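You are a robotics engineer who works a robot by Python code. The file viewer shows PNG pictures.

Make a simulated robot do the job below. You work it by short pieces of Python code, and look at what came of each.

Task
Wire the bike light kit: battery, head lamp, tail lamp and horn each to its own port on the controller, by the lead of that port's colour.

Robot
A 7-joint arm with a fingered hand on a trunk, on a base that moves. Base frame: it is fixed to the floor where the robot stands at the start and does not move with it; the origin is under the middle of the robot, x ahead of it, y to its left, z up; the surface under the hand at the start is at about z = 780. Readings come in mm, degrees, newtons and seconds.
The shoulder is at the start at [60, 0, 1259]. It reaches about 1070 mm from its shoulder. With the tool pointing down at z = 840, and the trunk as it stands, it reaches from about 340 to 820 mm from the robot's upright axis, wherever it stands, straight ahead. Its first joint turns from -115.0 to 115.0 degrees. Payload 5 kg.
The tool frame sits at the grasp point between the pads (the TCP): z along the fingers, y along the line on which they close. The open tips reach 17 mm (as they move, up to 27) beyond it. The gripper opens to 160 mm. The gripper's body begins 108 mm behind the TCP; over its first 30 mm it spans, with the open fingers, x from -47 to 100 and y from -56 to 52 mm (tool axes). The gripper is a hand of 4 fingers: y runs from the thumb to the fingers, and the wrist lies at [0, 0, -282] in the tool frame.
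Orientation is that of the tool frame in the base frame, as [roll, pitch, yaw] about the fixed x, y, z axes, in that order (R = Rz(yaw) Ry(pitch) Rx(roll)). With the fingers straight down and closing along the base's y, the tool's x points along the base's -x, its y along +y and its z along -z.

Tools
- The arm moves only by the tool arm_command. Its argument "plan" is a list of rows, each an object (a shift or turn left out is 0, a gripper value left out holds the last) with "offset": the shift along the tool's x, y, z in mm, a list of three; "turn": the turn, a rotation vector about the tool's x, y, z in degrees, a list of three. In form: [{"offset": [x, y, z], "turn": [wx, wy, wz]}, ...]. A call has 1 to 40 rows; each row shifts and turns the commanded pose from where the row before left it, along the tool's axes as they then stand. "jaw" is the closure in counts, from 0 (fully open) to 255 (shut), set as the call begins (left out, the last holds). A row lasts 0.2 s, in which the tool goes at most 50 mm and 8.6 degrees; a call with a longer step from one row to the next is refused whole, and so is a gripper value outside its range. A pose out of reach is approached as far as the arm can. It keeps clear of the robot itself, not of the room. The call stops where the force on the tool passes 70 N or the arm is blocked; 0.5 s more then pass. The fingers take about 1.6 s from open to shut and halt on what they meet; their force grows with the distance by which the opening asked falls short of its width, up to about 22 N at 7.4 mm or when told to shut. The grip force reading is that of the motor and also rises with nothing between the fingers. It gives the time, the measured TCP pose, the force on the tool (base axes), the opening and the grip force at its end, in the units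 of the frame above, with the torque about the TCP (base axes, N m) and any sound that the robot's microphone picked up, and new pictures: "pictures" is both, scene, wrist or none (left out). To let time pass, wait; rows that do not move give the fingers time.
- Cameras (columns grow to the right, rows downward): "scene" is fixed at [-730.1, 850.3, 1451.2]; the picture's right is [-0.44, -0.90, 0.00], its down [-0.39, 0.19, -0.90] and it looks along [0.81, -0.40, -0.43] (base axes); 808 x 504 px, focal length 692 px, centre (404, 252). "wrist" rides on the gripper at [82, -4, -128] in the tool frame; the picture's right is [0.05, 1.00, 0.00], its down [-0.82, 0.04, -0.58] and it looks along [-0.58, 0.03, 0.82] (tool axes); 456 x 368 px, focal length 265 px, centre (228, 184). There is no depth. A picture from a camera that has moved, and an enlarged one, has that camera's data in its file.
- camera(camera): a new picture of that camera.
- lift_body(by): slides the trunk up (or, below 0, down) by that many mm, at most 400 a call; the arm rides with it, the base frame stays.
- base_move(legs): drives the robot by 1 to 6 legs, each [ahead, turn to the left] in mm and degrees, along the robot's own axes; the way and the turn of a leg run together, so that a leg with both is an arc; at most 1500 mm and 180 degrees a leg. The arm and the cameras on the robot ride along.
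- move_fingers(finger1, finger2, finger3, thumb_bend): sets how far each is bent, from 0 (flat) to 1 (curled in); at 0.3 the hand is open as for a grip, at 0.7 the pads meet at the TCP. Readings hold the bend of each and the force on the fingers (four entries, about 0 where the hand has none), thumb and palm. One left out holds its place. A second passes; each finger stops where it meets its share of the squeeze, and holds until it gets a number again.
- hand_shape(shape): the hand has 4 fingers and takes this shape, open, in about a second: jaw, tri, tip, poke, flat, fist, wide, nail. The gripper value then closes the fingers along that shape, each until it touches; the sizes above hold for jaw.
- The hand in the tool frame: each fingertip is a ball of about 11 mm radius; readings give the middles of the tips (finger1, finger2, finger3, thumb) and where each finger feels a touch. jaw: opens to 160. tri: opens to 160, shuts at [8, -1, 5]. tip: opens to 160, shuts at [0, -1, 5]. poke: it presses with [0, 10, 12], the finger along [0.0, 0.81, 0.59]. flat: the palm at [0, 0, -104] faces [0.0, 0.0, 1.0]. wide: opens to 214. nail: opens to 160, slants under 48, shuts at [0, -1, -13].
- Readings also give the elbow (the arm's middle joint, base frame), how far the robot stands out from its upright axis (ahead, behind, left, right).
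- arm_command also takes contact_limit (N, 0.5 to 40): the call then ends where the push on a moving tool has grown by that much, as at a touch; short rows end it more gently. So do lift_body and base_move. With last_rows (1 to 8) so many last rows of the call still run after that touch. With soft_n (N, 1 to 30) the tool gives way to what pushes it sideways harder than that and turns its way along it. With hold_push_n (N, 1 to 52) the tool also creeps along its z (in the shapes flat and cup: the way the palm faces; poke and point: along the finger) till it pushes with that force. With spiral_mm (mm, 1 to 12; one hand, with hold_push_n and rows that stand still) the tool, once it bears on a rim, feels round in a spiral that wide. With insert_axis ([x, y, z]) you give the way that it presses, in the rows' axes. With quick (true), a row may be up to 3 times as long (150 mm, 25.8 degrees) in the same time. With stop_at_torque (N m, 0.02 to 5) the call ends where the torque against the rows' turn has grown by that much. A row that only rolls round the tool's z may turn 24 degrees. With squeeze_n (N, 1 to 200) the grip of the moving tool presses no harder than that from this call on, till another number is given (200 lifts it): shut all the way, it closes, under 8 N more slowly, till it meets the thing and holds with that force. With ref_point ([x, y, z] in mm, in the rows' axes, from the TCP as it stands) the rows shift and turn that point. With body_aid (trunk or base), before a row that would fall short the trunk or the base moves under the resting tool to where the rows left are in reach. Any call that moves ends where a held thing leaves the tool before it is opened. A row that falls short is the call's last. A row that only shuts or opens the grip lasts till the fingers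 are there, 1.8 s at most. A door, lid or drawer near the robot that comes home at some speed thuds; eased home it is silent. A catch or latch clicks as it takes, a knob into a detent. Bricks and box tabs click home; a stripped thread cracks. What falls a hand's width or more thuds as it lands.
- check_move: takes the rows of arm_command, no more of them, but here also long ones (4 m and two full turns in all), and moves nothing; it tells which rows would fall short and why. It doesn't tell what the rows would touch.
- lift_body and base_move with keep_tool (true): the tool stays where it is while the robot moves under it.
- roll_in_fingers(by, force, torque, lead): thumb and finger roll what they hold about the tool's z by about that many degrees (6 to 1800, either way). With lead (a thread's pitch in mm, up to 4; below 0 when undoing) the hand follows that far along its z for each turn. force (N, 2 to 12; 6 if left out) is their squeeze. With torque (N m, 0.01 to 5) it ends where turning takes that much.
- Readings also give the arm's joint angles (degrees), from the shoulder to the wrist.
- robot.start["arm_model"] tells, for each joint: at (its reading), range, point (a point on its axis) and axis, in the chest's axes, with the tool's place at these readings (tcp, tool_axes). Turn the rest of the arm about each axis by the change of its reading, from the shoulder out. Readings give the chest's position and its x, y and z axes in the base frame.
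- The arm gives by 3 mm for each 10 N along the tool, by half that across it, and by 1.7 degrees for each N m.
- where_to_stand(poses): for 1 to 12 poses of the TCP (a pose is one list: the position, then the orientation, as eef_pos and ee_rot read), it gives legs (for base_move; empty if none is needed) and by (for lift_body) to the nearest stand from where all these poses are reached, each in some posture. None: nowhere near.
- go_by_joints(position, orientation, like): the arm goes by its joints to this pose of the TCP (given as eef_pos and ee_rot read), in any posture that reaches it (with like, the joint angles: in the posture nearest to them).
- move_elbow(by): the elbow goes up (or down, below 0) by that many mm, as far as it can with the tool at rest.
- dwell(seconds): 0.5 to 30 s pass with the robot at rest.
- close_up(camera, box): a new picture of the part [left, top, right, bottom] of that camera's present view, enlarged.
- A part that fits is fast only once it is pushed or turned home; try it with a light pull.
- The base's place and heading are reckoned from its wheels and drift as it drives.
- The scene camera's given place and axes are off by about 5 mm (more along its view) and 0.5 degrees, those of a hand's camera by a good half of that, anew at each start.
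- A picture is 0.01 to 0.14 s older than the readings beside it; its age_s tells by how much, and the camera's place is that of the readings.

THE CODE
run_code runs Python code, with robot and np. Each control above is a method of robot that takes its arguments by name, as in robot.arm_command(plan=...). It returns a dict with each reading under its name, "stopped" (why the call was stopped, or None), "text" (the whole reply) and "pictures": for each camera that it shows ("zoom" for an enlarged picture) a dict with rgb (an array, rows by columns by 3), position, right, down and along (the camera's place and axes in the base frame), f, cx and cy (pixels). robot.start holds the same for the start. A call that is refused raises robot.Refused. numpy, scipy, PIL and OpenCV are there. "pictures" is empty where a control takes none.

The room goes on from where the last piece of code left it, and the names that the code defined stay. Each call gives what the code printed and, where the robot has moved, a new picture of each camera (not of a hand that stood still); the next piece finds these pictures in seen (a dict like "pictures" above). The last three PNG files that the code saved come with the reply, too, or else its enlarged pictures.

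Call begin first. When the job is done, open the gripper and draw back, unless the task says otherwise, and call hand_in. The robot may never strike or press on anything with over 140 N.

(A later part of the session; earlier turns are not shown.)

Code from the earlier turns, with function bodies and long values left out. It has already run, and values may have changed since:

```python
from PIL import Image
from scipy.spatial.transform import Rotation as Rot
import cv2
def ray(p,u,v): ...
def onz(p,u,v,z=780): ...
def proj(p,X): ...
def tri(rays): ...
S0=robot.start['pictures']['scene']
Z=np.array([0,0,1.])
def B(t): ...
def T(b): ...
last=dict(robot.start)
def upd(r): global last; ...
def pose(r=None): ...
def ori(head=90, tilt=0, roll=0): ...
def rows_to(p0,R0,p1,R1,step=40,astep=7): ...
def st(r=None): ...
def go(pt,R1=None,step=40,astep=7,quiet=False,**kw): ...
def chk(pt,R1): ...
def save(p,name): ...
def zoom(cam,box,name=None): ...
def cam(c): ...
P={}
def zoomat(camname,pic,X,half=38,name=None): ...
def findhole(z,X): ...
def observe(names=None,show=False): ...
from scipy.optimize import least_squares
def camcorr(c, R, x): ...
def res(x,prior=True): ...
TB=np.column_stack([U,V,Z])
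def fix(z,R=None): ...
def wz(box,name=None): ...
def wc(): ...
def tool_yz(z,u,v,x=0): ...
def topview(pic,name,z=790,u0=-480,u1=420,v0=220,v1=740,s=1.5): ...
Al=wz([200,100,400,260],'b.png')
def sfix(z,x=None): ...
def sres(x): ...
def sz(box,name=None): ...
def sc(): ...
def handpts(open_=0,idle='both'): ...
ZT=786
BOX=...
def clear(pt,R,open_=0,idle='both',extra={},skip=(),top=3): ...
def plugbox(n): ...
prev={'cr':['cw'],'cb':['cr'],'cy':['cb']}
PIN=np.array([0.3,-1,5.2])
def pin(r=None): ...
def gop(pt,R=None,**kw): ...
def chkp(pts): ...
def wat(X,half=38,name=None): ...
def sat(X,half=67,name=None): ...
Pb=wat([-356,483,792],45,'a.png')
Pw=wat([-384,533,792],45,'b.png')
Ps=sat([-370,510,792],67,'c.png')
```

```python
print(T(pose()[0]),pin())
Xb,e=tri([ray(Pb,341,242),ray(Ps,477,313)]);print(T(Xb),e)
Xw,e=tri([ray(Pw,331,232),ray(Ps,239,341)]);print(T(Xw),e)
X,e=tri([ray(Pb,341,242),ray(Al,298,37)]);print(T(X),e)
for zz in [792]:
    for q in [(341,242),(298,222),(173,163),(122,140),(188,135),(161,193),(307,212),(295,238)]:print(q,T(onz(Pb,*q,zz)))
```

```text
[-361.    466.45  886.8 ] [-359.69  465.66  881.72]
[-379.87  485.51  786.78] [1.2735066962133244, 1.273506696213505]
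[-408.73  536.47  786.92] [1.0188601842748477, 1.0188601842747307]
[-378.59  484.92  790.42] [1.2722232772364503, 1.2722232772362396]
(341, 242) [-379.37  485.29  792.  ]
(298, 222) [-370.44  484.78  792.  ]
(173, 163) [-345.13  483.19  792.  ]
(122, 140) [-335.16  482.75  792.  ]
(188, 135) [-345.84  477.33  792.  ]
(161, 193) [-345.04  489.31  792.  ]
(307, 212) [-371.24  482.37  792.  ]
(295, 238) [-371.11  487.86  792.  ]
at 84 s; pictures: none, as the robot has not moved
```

```python
CMD=[*pose()]
def sync():
    upd(robot.dwell(seconds=0.5));CMD[0],CMD[1]=pose()
def mv(pt=None,R1=None,step=30,astep=6,settle=2,quiet=False,via=(),**kw):
    # pt: pinch point in the table frame
    p0,R0=CMD;rows=[]
    for q,Rq in list(via)+[(pt,R1)]:
        if Rq is None:Rq=R0
        p1=(p0+R0@PIN if q is None else B(q))-Rq@PIN
        rows+=rows_to(p0,R0,p1,Rq,step,astep);p0,R0=p1,Rq
    rows+=[{}]*settle
    while rows:
        r=upd(robot.arm_command(plan=rows[:40],**kw));rows=rows[40:]
        if r['stopped']:break
    if r['stopped']: CMD[0],CMD[1]=pose(r)
    else: CMD[0],CMD[1]=p0,R0
    if not quiet or r['stopped']: stt(r)
    return r
def cpin(): return T(CMD[0]+CMD[1]@PIN)
def stt(r=None):
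    r=r or last
    p,R=pose(r)
    print('t',r['t'],'pin',pin(r),'err',T(p-CMD[0]),np.degrees(Rot.from_matrix(R@CMD[1].T).as_rotvec())@TB,'F',T(r['wrist_force']),'w',r['grip_width'],'gf',r['grip_force'],'ff',r['finger forces'],('STOP: '+str(r['stopped'])) if r['stopped'] else '',{k:v for k,v in r.items() if 'sound' in k or 'heard' in k or 'touch' in k} or '')
def wait(s=0.5,quiet=False):
    r=upd(robot.dwell(seconds=s))
    if not quiet:stt(r)
    return r
def jawfor(w): return int(round(255*(1-w/160)))
sync()
mv([-356,484,870],ori(176.5,30,3),jaw=jawfor(30))
wait()
mv([-356,484,830],ori(176.5,30,3))
wait();print(last['joint angles'],last['fingertips'])
Pb2=wat([-356,484,790],45,'a.png')
```

```text
t 87.9 pin [-359.62  487.27  868.7 ] err [-3.63  3.26 -1.3 ] [ 0.21 -0.17  0.26] F [-0.85 -0.15  0.  ] w 30.5 gf 0.0 ff [0.0, 0.1, 0.0, 0.0, 0.0, 0.1]  
t 88.4 pin [-359.2   487.41  868.7 ] err [-3.21  3.41 -1.3 ] [ 0.04 -0.16  0.16] F [ 0.85 -0.13  0.2 ] w 30.5 gf 0.0 ff [0.0, 0.0, 0.0, 0.1, 0.0, 0.0]  
t 89.2 pin [-357.07  487.29  829.  ] err [-1.09  3.29 -1.  ] [ 0.04 -0.16  0.16] F [-0.07  0.35  0.1 ] w 30.5 gf 0.0 ff [0.1, 0.0, 0.0, 0.1, 0.0, 0.0]  
t 89.7 pin [-357.07  487.15  829.2 ] err [-1.08  3.15 -0.8 ] [ 0.04 -0.16  0.16] F [ 0.71 -0.13  0.7 ] w 30.5 gf 0.0 ff [0.0, 0.0, 0.0, 0.0, 0.1, 0.0]  
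[-36.4, 72.8, 47.1, 103.3, -69.8, 18.7, -108.8] [[29.9, 124.9, -14.7], [0.3, 25.1, 5.7], [-30.5, 124.6, -14.5], [-0.2, -27.4, 3.9]]
at 90 s; pictures: scene, wrist, a.png
```

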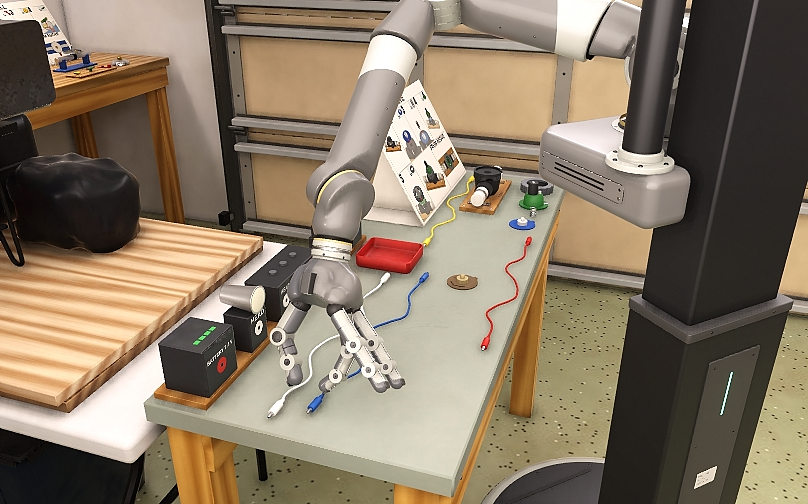

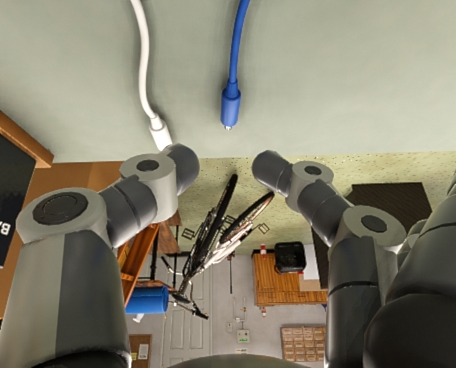

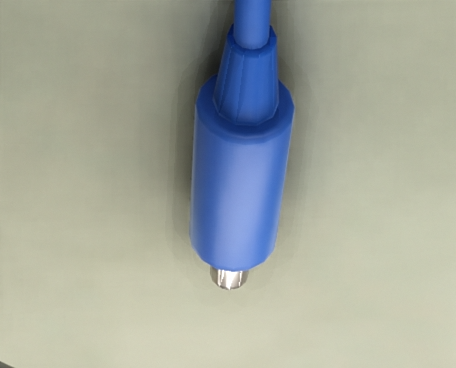

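```python
from scipy import ndimage as ndi
PROF=[(9.2,1.7),(7.9,2.75),(0,2.75),(0,5.3),(-0.7,6.0),(-24.8,6.0),(-25.5,5.3),(-25.5,4.0),(-35.3,2.9)]
def axis_of(h,e):
    h,e=np.radians([h,e]);return B([np.cos(h)*np.cos(e),np.sin(h)*np.cos(e),np.sin(e)])
def projN(p,X):
    d=X-p['position'];z=d@p['along']
    return np.stack([p['cx']+p['f']*(d@p['right'])/z,p['cy']+p['f']*(d@p['down'])/z],-1)
def plug3d(x,L):
    # x: shoulder point (table frame), heading, elevation ; L: rows of (s,r,phi)
    a=axis_of(x[3],x[4]);b=np.cross(a,Z);b/=np.linalg.norm(b);c=np.cross(a,b)
    return B(x[:3])+L[:,:1]*a+L[:,1:2]*(np.cos(L[:,2:])*b+np.sin(L[:,2:])*c)
PH=np.linspace(0,2*np.pi,72,endpoint=False)
def ring(s,r):return np.column_stack([np.full(72,s),np.full(72,r),PH])
def sil(p,x):
    H,W=p['rgb'].shape[:2];K=3
    m=np.zeros((H*K,W*K),np.uint8);L=[]
    for (s0,r0),(s1,r1) in zip(PROF[:-1],PROF[1:]):
        q=projN(p,plug3d(x,np.vstack([ring(s0,r0),ring(s1,r1)])))
        cv2.fillConvexPoly(m,cv2.convexHull(np.round((q*K-0.5)*16).astype(np.int32)),1,shift=4)
        n=max(1,int(abs(s1-s0)/0.8))
        for t in np.arange(n)/n:L.append(ring(s0+(s1-s0)*t,r0+(r1-r0)*t))
    L=np.vstack(L);q=projN(p,plug3d(x,L))
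    sd=ndi.gaussian_filter(cv2.distanceTransform(m,cv2.DIST_L2,5)-cv2.distanceTransform(1-m,cv2.DIST_L2,5),1.5)
    co=[q[:,1]*K-.5,q[:,0]*K-.5]
    dv=ndi.map_coordinates(sd,co,order=1,cval=99)
    gy,gx=np.gradient(sd);n=-np.column_stack([ndi.map_coordinates(gx,co,order=1),ndi.map_coordinates(gy,co,order=1)])
    nn=np.linalg.norm(n,axis=1);k=(dv<1.6)&(nn>0.7)&(L[:,0]>-34)&(q[:,0]>8)&(q[:,1]>8)&(q[:,0]<W-8)&(q[:,1]<H-8)
    return L[k],q[k],n[k]/nn[k,None],m
def overlay(p,x,name=None,scale=2,extra=[]):
    im=cv2.resize(p['rgb'],None,fx=scale,fy=scale,interpolation=cv2.INTER_CUBIC)
    L,q,n,m=sil(p,x)
    for a in q*scale: cv2.circle(im,(int(a[0]),int(a[1])),1,(0,255,0),-1)
    for X in extra:
        a=proj(p,X)*scale;cv2.drawMarker(im,(int(a[0]),int(a[1])),(255,0,255),cv2.MARKER_CROSS,14,1)
    if name:Image.fromarray(im).save(name)
    return im
def fitplug(pics,x0,sig=(3,3,3,6,6),rng=(2.0,1.2,0.7,0.5),masks=None,verbose=True):
    x=np.array(x0,float);x0=np.array(x0,float)
    for rg in rng:
        data=[]
        for ip,p in enumerate(pics):
            L,q,n,m=sil(p,x);scl=p['f']/np.linalg.norm(B(x[:3])-p['position'])
            if masks and masks[ip] is not None:
                k=masks[ip](L,q);L,q,n=L[k],q[k],n[k]
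            lab=cv2.GaussianBlur(cv2.cvtColor(p['rgb'],cv2.COLOR_RGB2LAB).astype(np.float32),(0,0),0.8)
            ts=np.arange(-rg*scl-1,rg*scl+1.01,0.5)
            S=q[:,None,:]+ts[None,:,None]*n[:,None,:]-0.5
            pr=np.stack([ndi.map_coordinates(lab[...,c],[S[...,1],S[...,0]],order=1,mode='nearest') for c in range(3)],-1)
            g=np.linalg.norm(pr[:,2:]-pr[:,:-2],axis=2);tt=ts[1:-1]
            j=np.argmax(g*np.exp(-0.5*(tt/(rg*scl*1.2))**2),1);gm=g[np.arange(len(j)),j]
            k=(gm>3)&(j>0)&(j<len(tt)-1)
            data.append((p,L[k],(q+tt[j][:,None]*n)[k],n[k],scl))
        def f(x):
            o=[((projN(p,plug3d(x,L))-t)*n).sum(1)/scl/0.15*np.sqrt(min(1,60/max(1,len(L)))) for p,L,t,n,scl in data]
            return np.concatenate(o)
        def ff(x):
            r=f(x);c=0.7
            return np.concatenate([np.sign(r)*c*np.sqrt(np.log1p((r/c)**2)),(x-x0)/np.array(sig)])
        x=least_squares(ff,x).x
    if verbose:print('fit',x,'med resid mm',[round(float(np.median(np.abs(((projN(p,plug3d(x,L))-t)*n).sum(1)/scl))),2) for p,L,t,n,scl in data])
    return x
def side(ims,name):
    h=max(i.shape[0] for i in ims)
    Image.fromarray(np.hstack([np.pad(i,((0,h-i.shape[0]),(0,0),(0,0))) for i in ims])).save(name)
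xb=fitplug([Pb,Pb2],[-370.5,484.8,790,176.5,0],sig=(3,3,3,6,2),rng=(3,2,1.2,.7,.5))
side([overlay(Pb,xb,scale=1.5),overlay(Pb2,xb,scale=1.5)],'a.png')
overlay(Ps,xb,'b.png',1)
```

```text
fit [-369.82  484.48  793.55  174.84   -2.94] med resid mm [0.13, 0.14]
at 90 s; pictures: a.png, b.png
```

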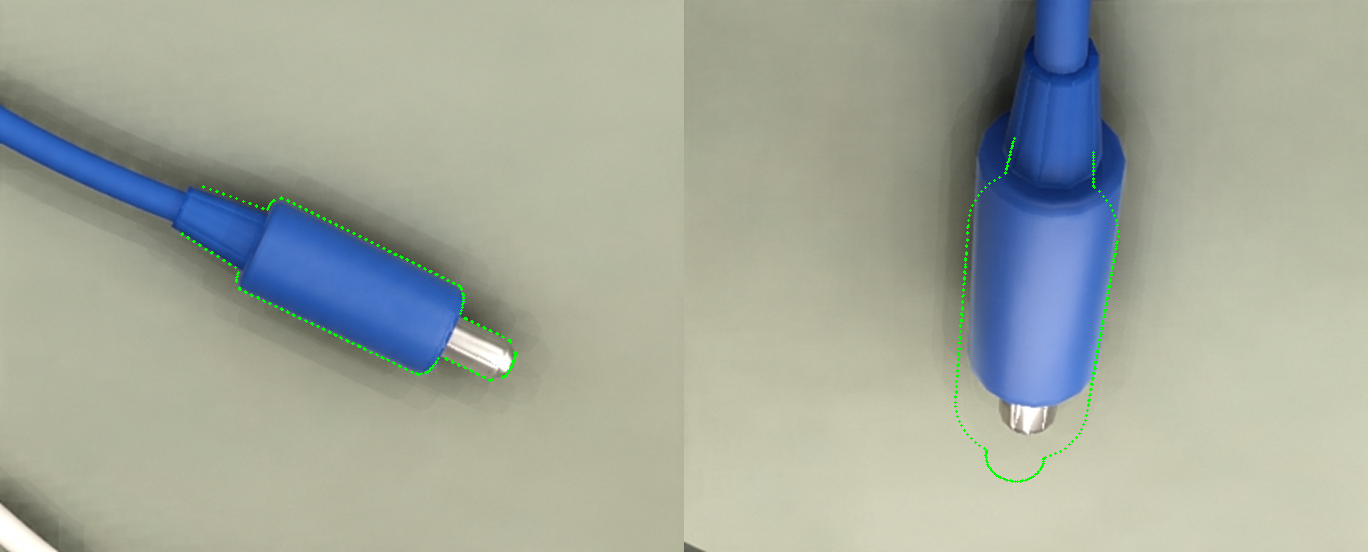

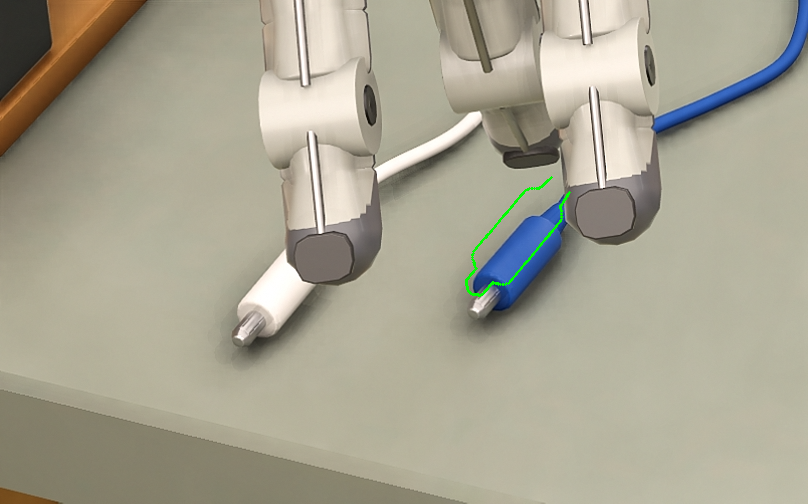

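```python
X,e=tri([ray(Pb,341,242),ray(Pb2,229,275)]);print(T(X),e)
X,e=tri([ray(Pb,122,140),ray(Pb2,252,38)]);print(T(X),e)
xb=fitplug([Pb,Pb2],[-370.7,485.5,787,176.5,0],sig=(3,3,3,6,2),rng=(1.5,1.2,.7,.5))
side([overlay(Pb,xb,scale=1.5),overlay(Pb2,xb,scale=1.5)],'a.png')
overlay(Ps,xb,'b.png',1)
```

```text
[-379.76  485.23  787.18] [1.446111845889057, 1.4461118458890394]
[-334.61  482.1   788.42] [1.655241559186997, 1.6552415591869838]
fit [-370.38  486.06  788.14  174.57   -4.61] med resid mm [0.11, 0.07]
at 90 s; pictures: a.png, b.png
```

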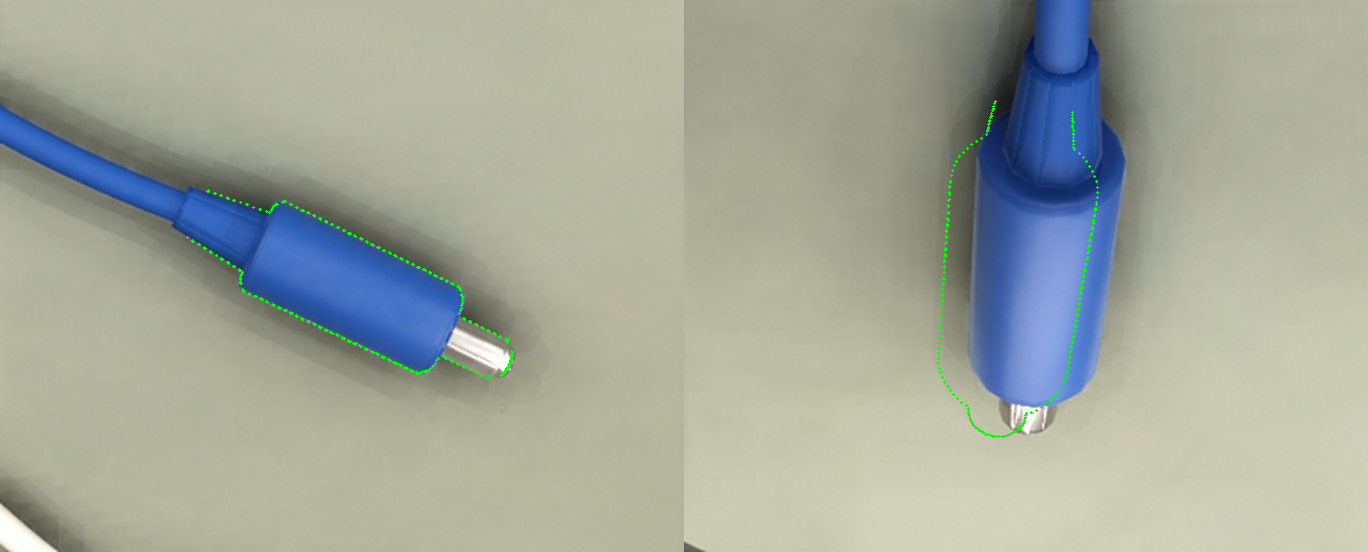

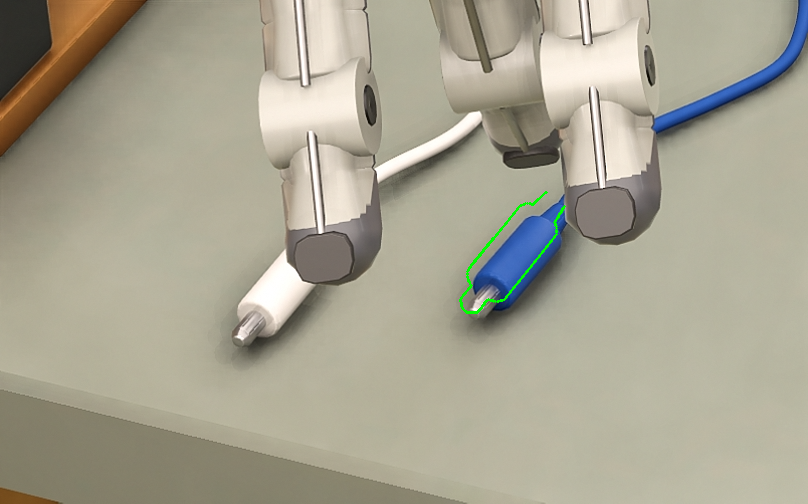

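```python
r=wait()
p,R=pose()
zf=zoom('wrist',[150,110,310,239])
im=cv2.resize(zf['rgb'],None,fx=2.5,fy=2.5,interpolation=cv2.INTER_CUBIC)
for q,col in [(zf,(255,0,0)),(fix(zf),(0,255,0))]:
    for t in (r['fingertips'][1],r['fingertips'][3]):
        X=p+R@np.array(t);o=q['position'];d=X-o;D=np.linalg.norm(d);d/=D
        b=np.cross(d,Z);b/=np.linalg.norm(b);c=np.cross(d,b)
        pts=projN(q,X+11*(np.cos(PH)[:,None]*b+np.sin(PH)[:,None]*c))*2.5
        for a in pts:cv2.circle(im,(int(a[0]),int(a[1])),1,col,-1)
Image.fromarray(im).save('a.png')
```

```text
t 90.2 pin [-357.    487.22  829.2 ] err [-1.01  3.22 -0.8 ] [ 0.04 -0.16  0.16] F [ 0.22 -0.92 -0.3 ] w 30.5 gf 0.0 ff [0.0, 0.1, 0.0, 0.0, 0.0, 0.0]
at 90 s; pictures: scene, wrist, a.png
```

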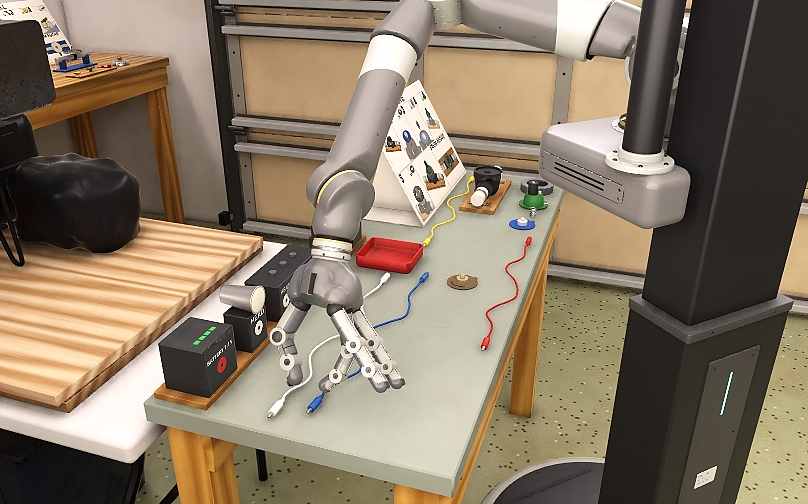

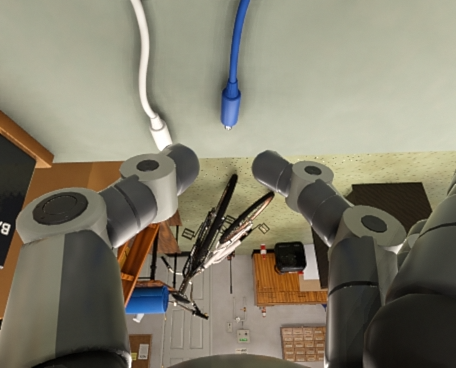

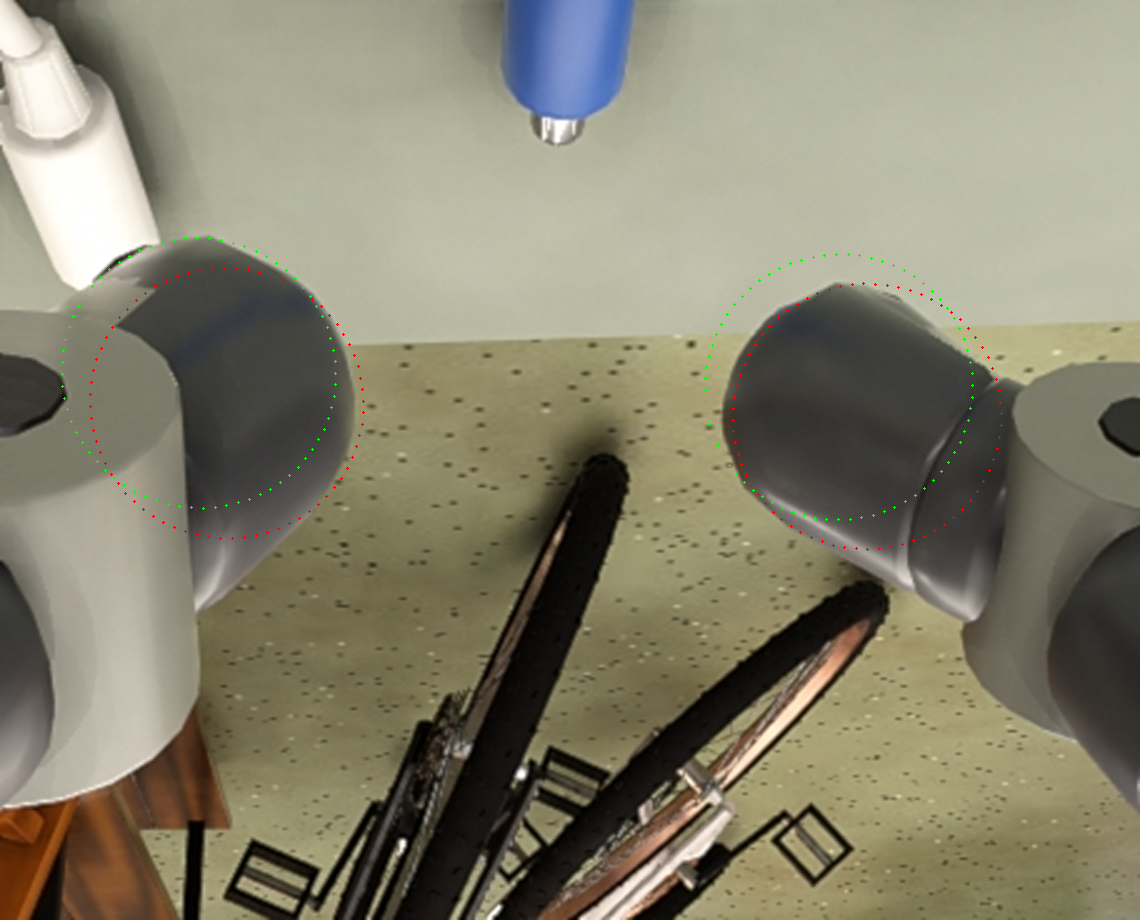

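```python
xb=fitplug([Pb2],[-370.4,483,787.3,176.5,0],sig=(1,3,1,6,1),rng=(1.5,1.2,.7,.5))
overlay(Pb2,xb,'a.png')
def fine(pt,R=None,tol=0.4,n=4,quiet=False,**kw):
    pt=np.array(pt,float)
    for i in range(n):
        e=pt-pin()
        Rn=None
        if R is not None:
            dR=R@pose()[1].T
            if np.degrees(Rot.from_matrix(dR).magnitude())>0.5:Rn=dR@CMD[1]
        if np.abs(e).max()<tol and Rn is None:break
        r=mv(cpin()+e,Rn,step=10,settle=3,quiet=True,**kw)
        if r['stopped']:break
    if not quiet:stt()
g=xb[:3]-15.5*T(axis_of(xb[3],0));print(g)
R=ori(xb[3],30,3)
fine([g[0],g[1]-0.5,806],R)
zoom('wrist',[150,110,310,239],'b.png')
```

```text
fit [-369.5   483.28  788.    175.7     0.04] med resid mm [0.06]
[-354.05  482.12  788.  ]
t 94.2 pin [-354.86  480.26  805.9 ] err [-3.34  1.65 -1.21] [ 0.08 -0.32  0.62] F [0.14 0.43 0.8 ] w 30.5 gf 0.0 ff [0.1, 0.0, 0.0, 0.0, 0.0, 0.0]
at 94 s; pictures: scene, wrist, a.png, b.png
```

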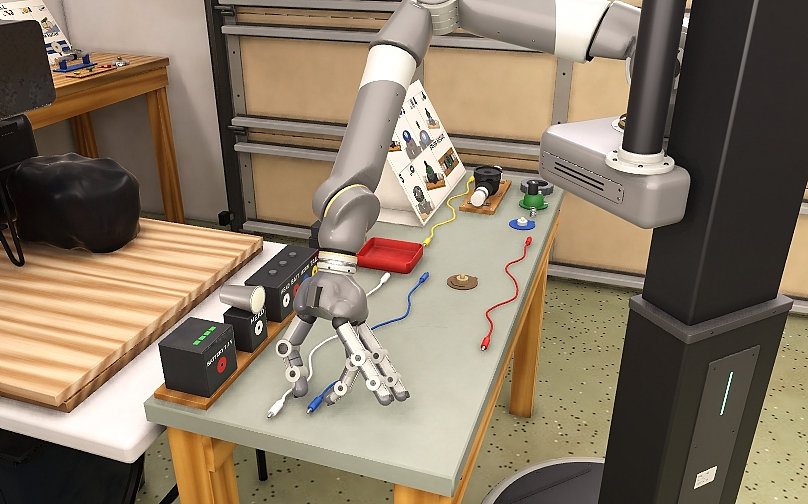

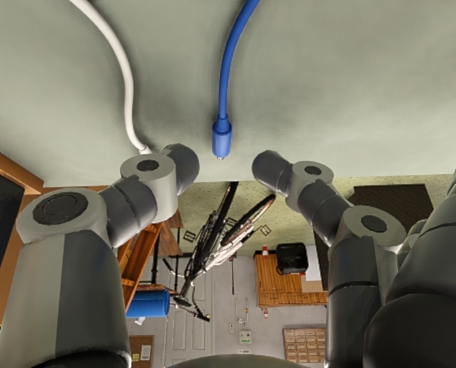

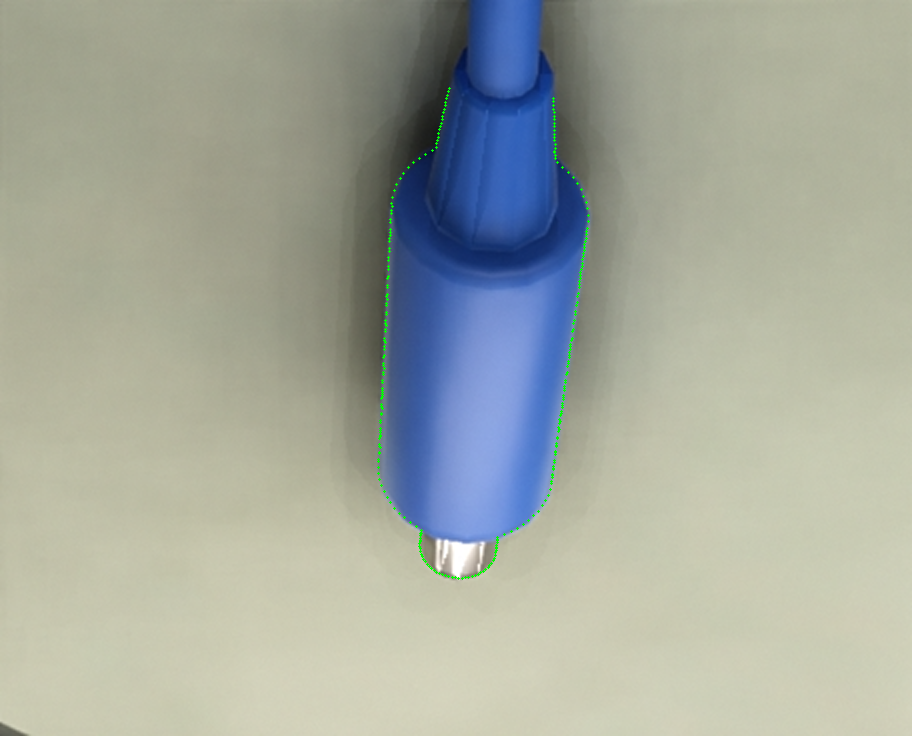

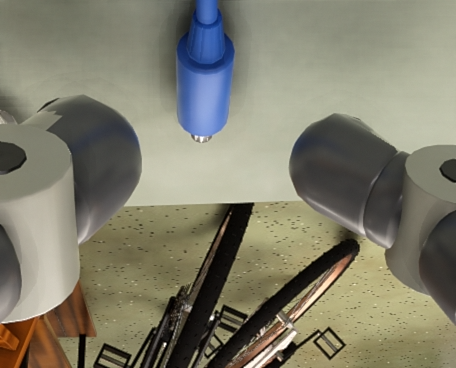

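```python
r=mv(cpin()+[0.5,1.2,-18],step=1.5,contact_limit=2.5,settle=0)
print(r['text'])
wait()
zoom('wrist',[150,110,310,239],'b.png')
sat([-355,483,810],67,'c.png');
```

```text
t 96.5 pin [-353.97  482.19  797.9 ] err [0. 0. 0.] [0. 0. 0.] F [ 1.63 -0.19  1.2 ] w 29.1 gf 0.1 ff [0.1, 0.0, 0.0, 0.0, 1.7, 0.1] STOP: stopped in row 9: the force on the tool changed by as much as was asked; the commanded pose now lies on the row's line, as far along as the tool got {'touch': [None, None, None, [8.2, -31.0, 19.5]]}
t: 96.5
eef_pos: [98.4, 587.9, 802.6]
ee_rot: [176.7, 29.9, -51.2]
wrist_force: [1.0, -1.3, 1.2]
torque: [0.01, -0.04, -0.03]
grip_width: 29.1
grip_force: 0.1
shape: tip
bend: [0.01, 0.63, 0.01, 0.63]
finger forces: [0.1, 0.0, 0.0, 0.0, 1.7, 0.1]
fingertips: [[29.9, 124.9, -14.7], [0.3, 25.1, 5.7], [-30.5, 124.6, -14.5], [-0.2, -26.4, 4.2]]
touch: [-, -, -, [8.2, -31.0, 19.5]]
joint angles: [-38.7, 74.5, 43.0, 102.3, -71.3, 14.0, -105.0]
elbow: [339.6, 260.7, 1333.7]
joints allow a turn about the tool's z of: [360.0, -70.0]
trunk travel left (down, up): [-868.0, 122.0]
robot x, y, heading: [-0.5, -2.7, 0.2]
stands out: [428.0, 302.0, 635.0, 345.0]
chest position: [-0.0, -1.1, 1259.0]
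chest axes: [[1.0, 0.0, 0.0], [0.0, 1.0, 0.0], [0.0, 0.0, 1.0]]
stopped in row 9: the force on the tool changed by as much as was asked; the commanded pose now lies on the row's line, as far along as the tool got
t 97.1 pin [-353.98  482.33  797.8 ] err [-0.    0.14 -0.1 ] [0. 0. 0.] F [-0.13 -0.71  2.2 ] w 29.5 gf 0.0 ff [0.0, 0.0, 0.1, 0.0, 1.7, 0.0]  {'touch': [None, None, None, [8.3, -31.3, 19.2]]}
at 97 s; pictures: scene, wrist, b.png, c.png
```

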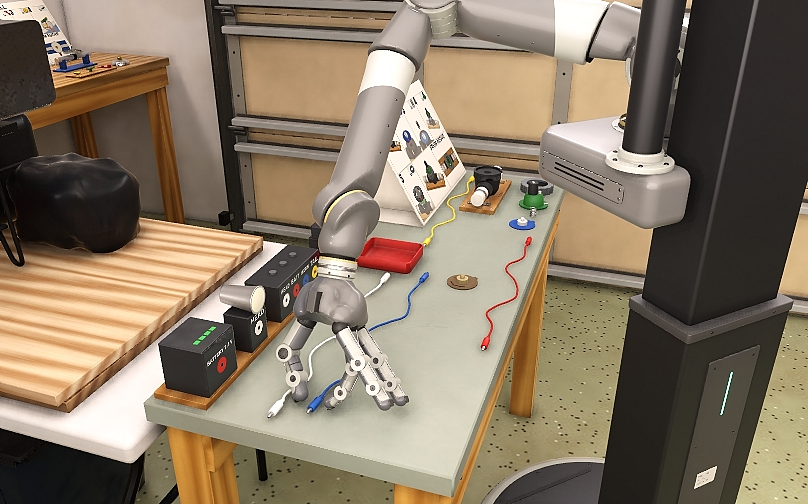

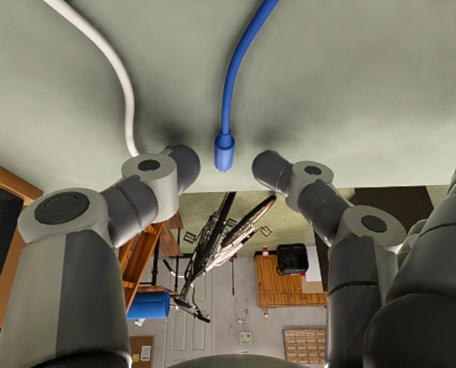

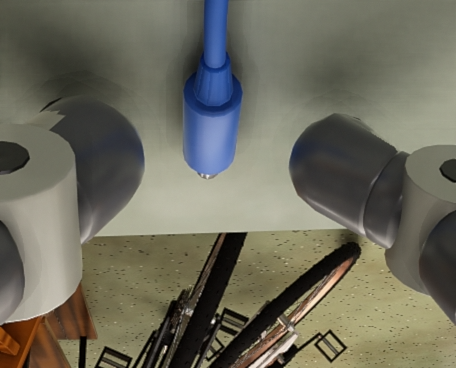

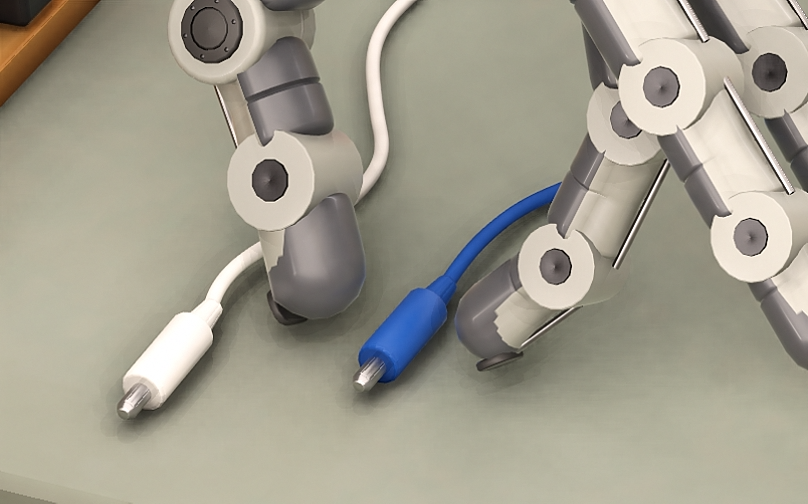

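```python
ZT=780
for k in BOX:
    if BOX[k][4]==786:BOX[k][4]=780
BOX['table'][5]=780
mv(cpin()+[0,0,60],quiet=True)
pt=np.array([-356,440,880.]);d=T(S0['position'])-pt;d/=np.linalg.norm(d)
hd=np.degrees(np.arctan2(d[1],d[0]))%360;tl=np.degrees(np.arcsin(d[2]));print(hd,tl)
mv(pt,ori(hd,tl),jaw=jawfor(13));wait(1.5)
def sideview(name):
    p,R=pose();z=sat(T(p+R@[0,0,-20]),67)
    im=z['rgb'].copy()
    for y in range(-60,61,10):
        for zz in range(-60,31,10):
            a=proj(z,p+R@[0,y,zz]);cv2.circle(im,(int(a[0]),int(a[1])),1 if (y or zz) else 3,(255,255,0),-1)
    for t in last['fingertips']:
        a=proj(z,p+R@np.array(t));cv2.drawMarker(im,(int(a[0]),int(a[1])),(255,0,255),cv2.MARKER_CROSS,10,1)
    Image.fromarray(im).save(name);print(last['fingertips'],last['grip_width']);return z
ZA=sideview('a.png')
upd(robot.hand_shape(shape='nail'))
mv(jaw=jawfor(24),quiet=True);wait(2)
ZB=sideview('b.png')
mv(jaw=jawfor(12),quiet=True);wait(1.5)
ZC=sideview('c.png')
```

```text
205.75840569497817 34.00960748596428
t 99.5 pin [-355.43  439.93  879.24] err [ 0.6  -0.08 -0.78] [ 0.17  0.41 -0.02] F [ 0.43 -0.7   0.6 ] w 14.1 gf 0.1 ff [0.0, 0.1, 0.0, 0.0, 0.0, 0.1]  
t 101.0 pin [-355.28  439.93  879.24] err [ 0.75 -0.08 -0.78] [ 0.1   0.37 -0.07] F [ 0.21 -0.21 -0.2 ] w 14.0 gf 0.1 ff [0.0, 0.1, 0.0, 0.0, 0.1, 0.0]  
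[[29.9, 124.9, -14.7], [0.4, 16.8, 6.3], [-30.5, 124.6, -14.5], [-0.6, -18.8, 3.5]] 14.0
t 107.5 pin [-355.28  439.93  879.14] err [ 0.75 -0.08 -0.88] [ 0.1   0.37 -0.07] F [-0.29  0.42  0.  ] w 24.3 gf 0.0 ff [0.0, 0.0, 0.1, 0.0, 0.0, 0.1]  
[[30.1, 116.4, -7.5], [-0.5, 22.1, -12.1], [-29.7, 121.1, -11.5], [0.0, -25.1, -13.7]] 24.3
t 110.7 pin [-355.28  439.93  879.14] err [ 0.75 -0.08 -0.88] [ 0.1   0.37 -0.07] F [ 0.28 -0.14  0.  ] w 11.9 gf 0.1 ff [0.0, 0.0, 0.1, 0.0, 0.1, 0.1]  
[[30.2, 124.6, -14.9], [-0.2, 15.3, -11.9], [-30.7, 124.0, -15.2], [-0.2, -18.7, -14.3]] 11.9
at 111 s; pictures: scene, wrist, a.png, b.png, c.png
```

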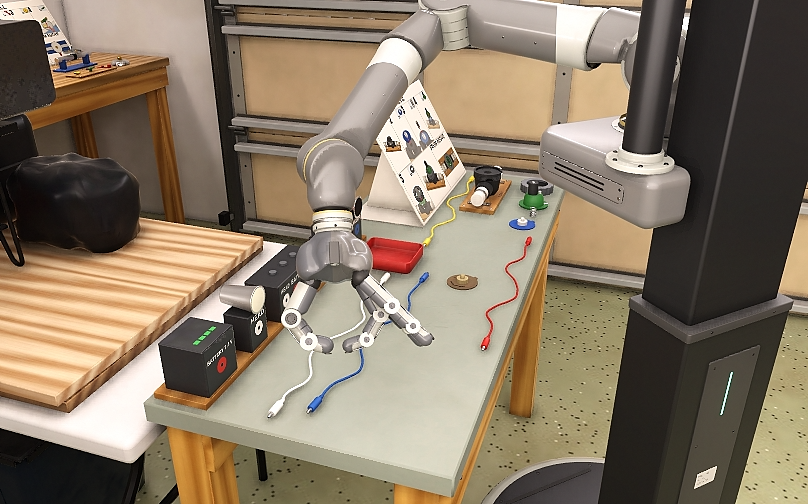

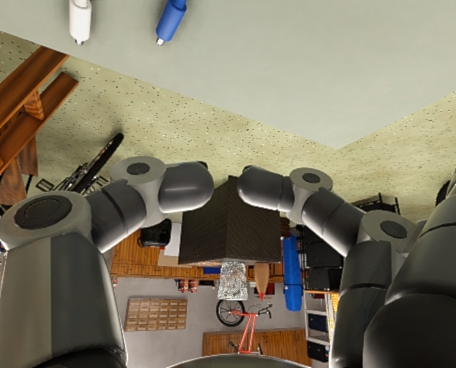

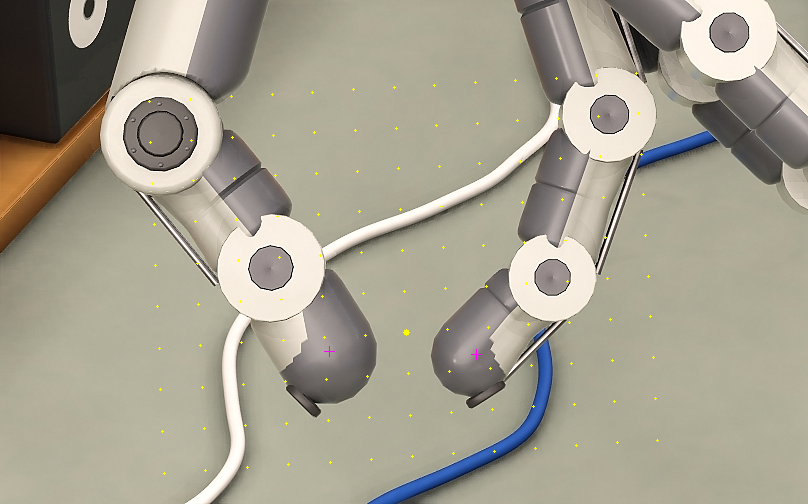

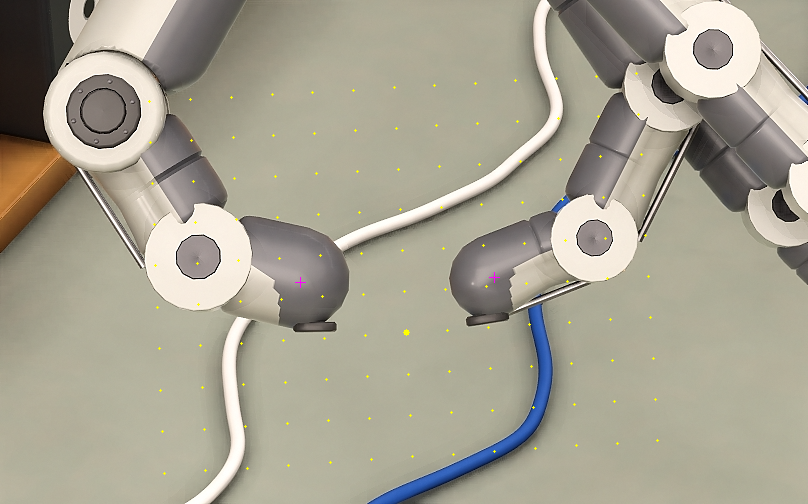

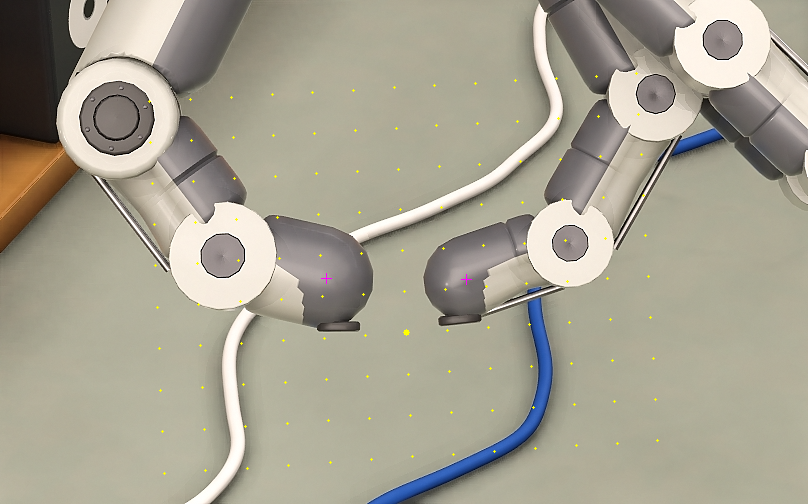

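```python
upd(robot.hand_shape(shape='tip'))
R=ori(xb[3],30,0)
mv([g[0],g[1],850],R,jaw=jawfor(24));wait(1.5)
mv([g[0],g[1],808],R,step=10)
fine([g[0],g[1],806],tol=1)
r=mv(cpin()+[0,0,-16],step=1.5,contact_limit=4,settle=0)
print(r['fingertips'])
zoom('wrist',[170,120,290,217],'a.png')
r=mv(jaw=255,squeeze_n=8,settle=8)
wait(1);print(last['fingertips'])
zoom('wrist',[170,120,290,217],'b.png')
sat([-355,483,810],67,'c.png');
```

```text
t 113.7 pin [-354.1   482.85  850.24] err [-0.05  0.74  0.25] [-0.17  0.01  0.06] F [ 0.49  0.36 -0.5 ] w 44.0 gf 0.1 ff [0.1, 0.1, 0.0, 0.1, 0.0, 0.0]  
t 115.5 pin [-354.24  482.85  850.24] err [-0.19  0.74  0.25] [-0.17  0.01  0.06] F [0.7  0.57 0.6 ] w 23.7 gf 0.0 ff [0.0, 0.0, 0.1, 0.0, 0.1, 0.1]  
t 116.9 pin [-353.53  482.57  806.14] err [ 0.52  0.47 -1.85] [-0.17  0.01  0.06] F [ 0.29 -0.28  1.1 ] w 23.6 gf 0.2 ff [0.0, 0.0, 0.0, 0.1, 0.1, 0.0]  
t 116.9 pin [-353.53  482.57  806.14] err [ 0.52  0.47 -1.85] [-0.17  0.01  0.06] F [ 0.29 -0.28  1.1 ] w 23.6 gf 0.2 ff [0.0, 0.0, 0.0, 0.1, 0.1, 0.0]  
t 119.5 pin [-354.38  482.14  795.95] err [0. 0. 0.] [0. 0. 0.] F [ 0.16 -1.41  1.3 ] w 24.4 gf 0.0 ff [0.1, 0.0, 0.0, 0.0, 1.0, 0.0] STOP: stopped in row 10: the force on the tool changed by as much as was asked; the commanded pose now lies on the row's line, as far along as the tool got {'touch': [None, None, None, [8.0, -27.9, 18.7]]}
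[[30.2, 124.6, -14.9], [-0.4, 21.6, 5.7], [-30.7, 124.0, -15.2], [-0.6, -25.0, 3.5]]
t 122.4 pin [-355.72  481.91  795.14] err [-1.34 -0.23 -0.8 ] [-0.17  0.01 -0.2 ] F [ 0.57 -0.28  3.  ] w 1.2 gf 5.1 ff [1.3, 3.3, 0.0, 0.0, 3.9, 0.0]  {'touch': [[34.9, 111.3, 3.9], [3.4, 2.7, 10.9], None, [3.4, -4.6, 9.9]]}
t 123.4 pin [-355.72  481.91  795.14] err [-1.34 -0.23 -0.8 ] [-0.17  0.01 -0.2 ] F [0.35 0.64 3.3 ] w 1.2 gf 5.3 ff [1.2, 3.2, 0.1, 0.0, 4.0, 0.0]  {'touch': [[35.2, 111.3, 3.3], [3.7, 3.3, 11.1], None, [3.5, -4.7, 9.1]]}
[[29.9, 111.1, -4.5], [0.0, 10.3, 5.8], [-30.8, 107.4, -2.4], [-0.3, -13.2, 4.1]]
at 123 s; pictures: scene, wrist, a.png, b.png, c.png
```

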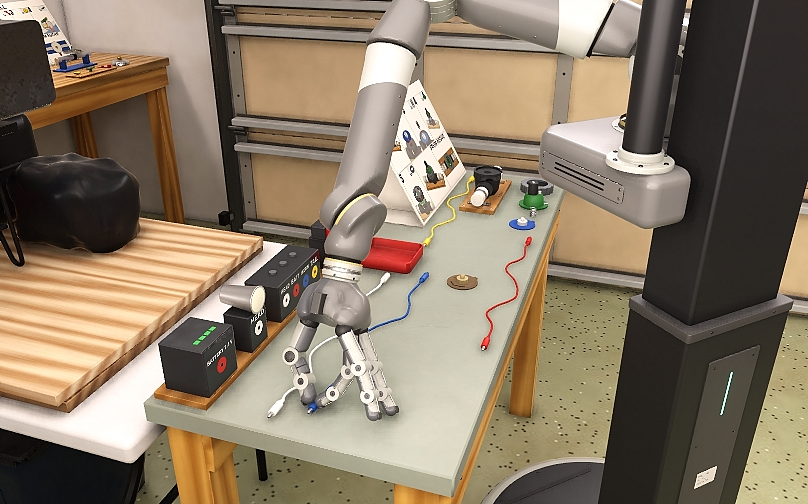

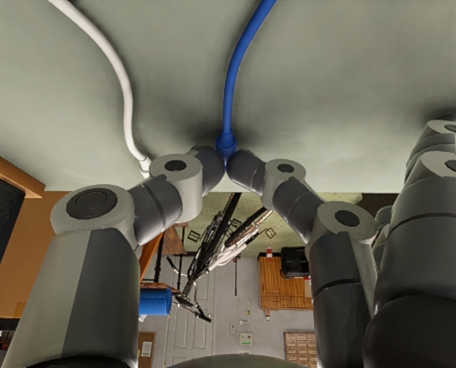

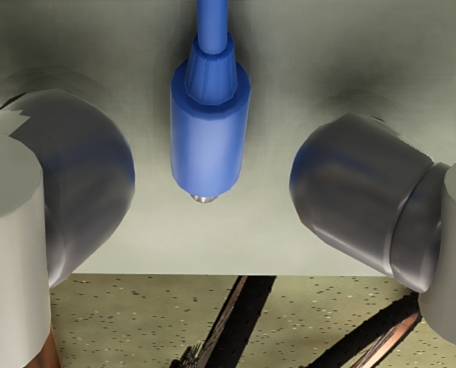

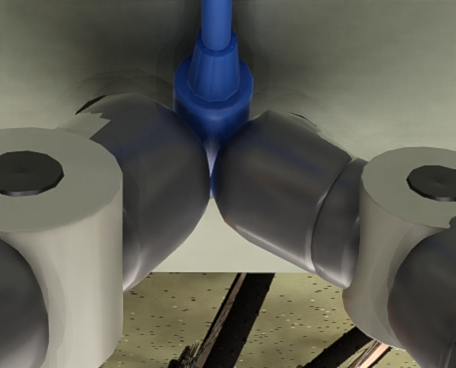

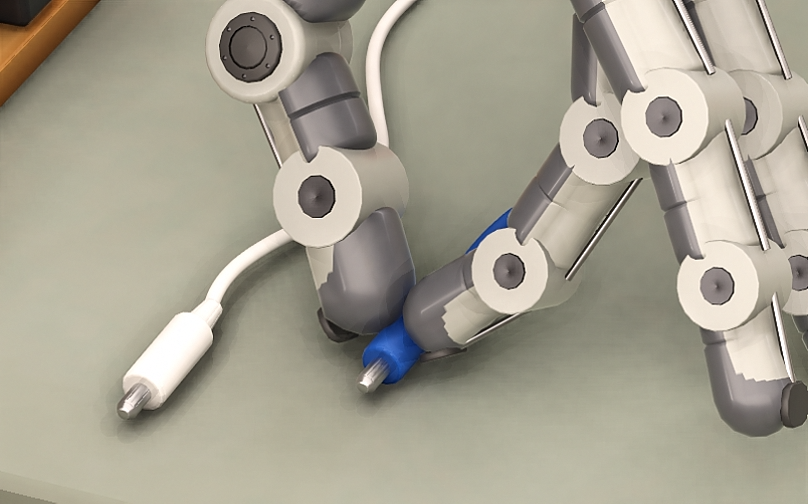

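```python
r=mv(cpin()+[0,0,12],step=3)
wait(1);print(last['fingertips'])
zoom('wrist',[170,120,290,217],'b.png')
sat([-355,483,810],67,'c.png');
```

```text
t 124.7 pin [-354.66  481.29  804.15] err [0. 0. 0.] [0. 0. 0.] F [ 0.99  0.01 -0.1 ] w 0.0 gf 8.2 ff [0.0, 0.0, 0.0, 0.0, 0.0, 0.1] STOP: stopped in row 5: the held thing left the tool; the commanded pose is now the measured one 
t 125.7 pin [-354.66  481.44  804.15] err [-0.    0.14  0.  ] [0. 0. 0.] F [ 0.22 -0.78  0.8 ] w 0.0 gf 7.6 ff [0.0, 0.0, 0.1, 0.0, 0.1, 0.1]  
[[29.9, 101.4, 2.4], [-0.4, 6.9, 4.7], [-28.9, 94.7, 4.6], [-0.3, -10.2, 3.4]]
at 126 s; pictures: scene, wrist, b.png, c.png
```

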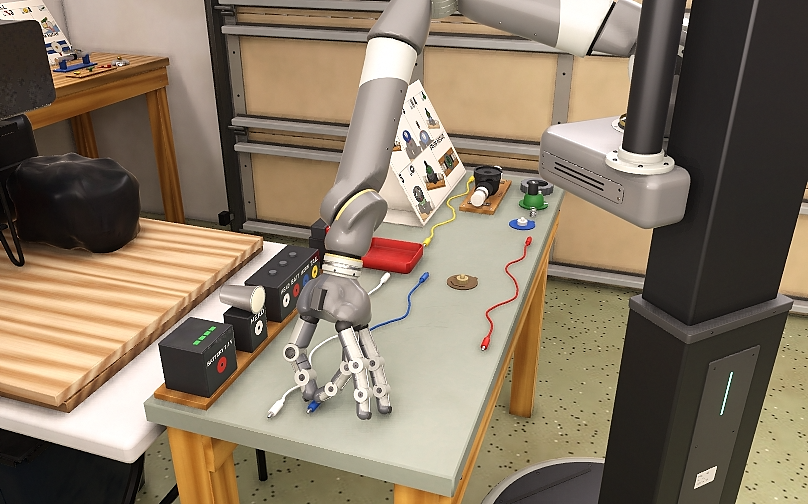

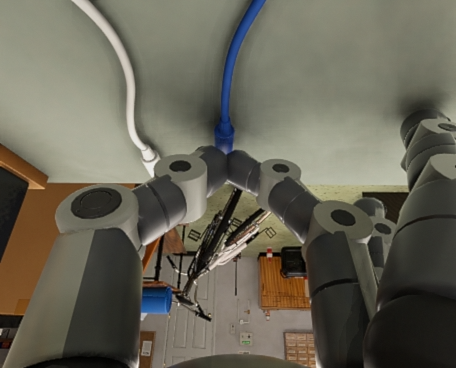

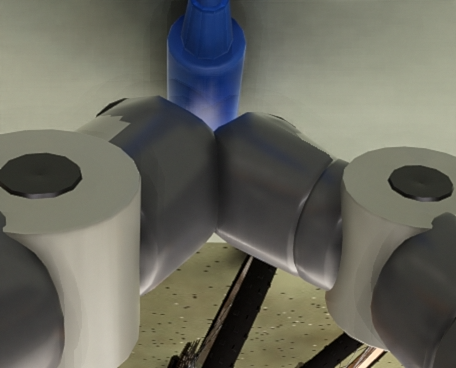

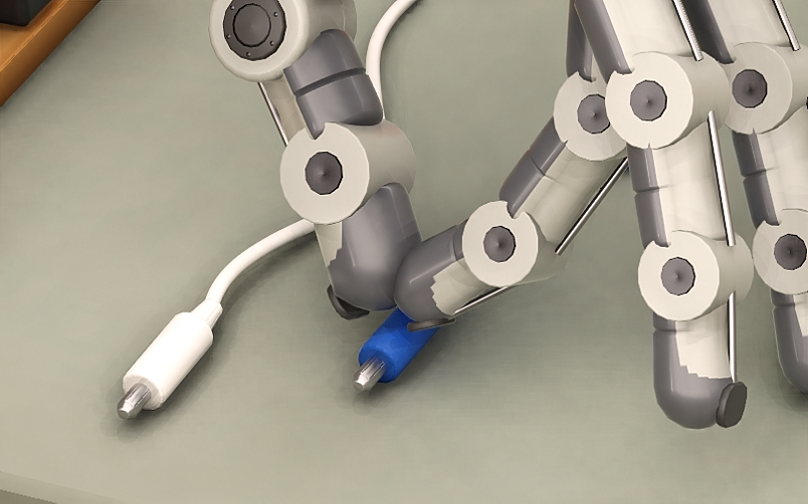

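```python
mv(cpin()+[0,0,50],jaw=jawfor(24),quiet=True)
upd(robot.hand_shape(shape='nail'))
PIN=np.array([0,-1.5,-7.])
R=ori(xb[3],0,1)
mv([g[0],g[1],830],R,jaw=jawfor(23));wait(2)
mv([g[0],g[1],802],R,step=10)
fine([g[0],g[1],798],tol=1)
print(last['fingertips'],last['joint angles'])
r=mv(cpin()+[0,0,-16],step=1.5,contact_limit=3,settle=0)
print(r['fingertips'])
zoom('wrist',[170,110,290,207],'a.png')
sat([-355,483,810],67,'c.png');
```

```text
t 129.7 pin [-354.38  481.01  828.77] err [-0.33 -1.1  -1.23] [ 0.   -0.   -0.14] F [-0.14  0.14 -0.3 ] w 44.5 gf 0.0 ff [0.1, 0.0, 0.0, 0.0, 0.0, 0.1]  
t 131.9 pin [-354.38  481.01  828.77] err [-0.33 -1.1  -1.23] [ 0.   -0.   -0.14] F [-0.35  0.07 -0.3 ] w 23.9 gf 0.0 ff [0.0, 0.0, 0.0, 0.1, 0.0, 0.0]  
t 133.0 pin [-352.74  480.26  799.77] err [ 1.3  -1.86 -2.23] [ 0.   -0.   -0.14] F [-0.71  0.42  0.  ] w 23.9 gf 0.1 ff [0.0, 0.1, 0.0, 0.1, 0.0, 0.0]  
t 136.6 pin [-354.11  482.57  796.17] err [-0.71 -0.7  -1.64] [ 0.   -0.   -0.14] F [-0.22  0.35  0.4 ] w 23.9 gf 0.1 ff [0.0, 0.0, 0.0, 0.0, 0.1, 0.1]  
[[30.3, 120.7, -12.0], [0.3, 21.2, -11.6], [-29.3, 122.9, -15.5], [-0.7, -25.7, -13.0]] [-60.6, 71.8, 36.5, 86.3, -69.0, 49.3, -110.9]
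t 139.4 pin [-353.62  482.64  785.48] err [0. 0. 0.] [0. 0. 0.] F [0.2  0.92 3.  ] w 24.0 gf 0.2 ff [0.0, 0.1, 0.1, 0.0, 2.6, 0.1] STOP: stopped in row 11: the force on the tool changed by as much as was asked; the commanded pose now lies on the row's line, as far along as the tool got {'touch': [None, None, None, [0.0, -23.6, -2.3]]}
[[30.3, 120.7, -12.0], [0.3, 21.2, -11.6], [-29.3, 122.9, -15.5], [0.0, -24.0, -13.9]]
at 139 s; pictures: scene, wrist, a.png, c.png
```

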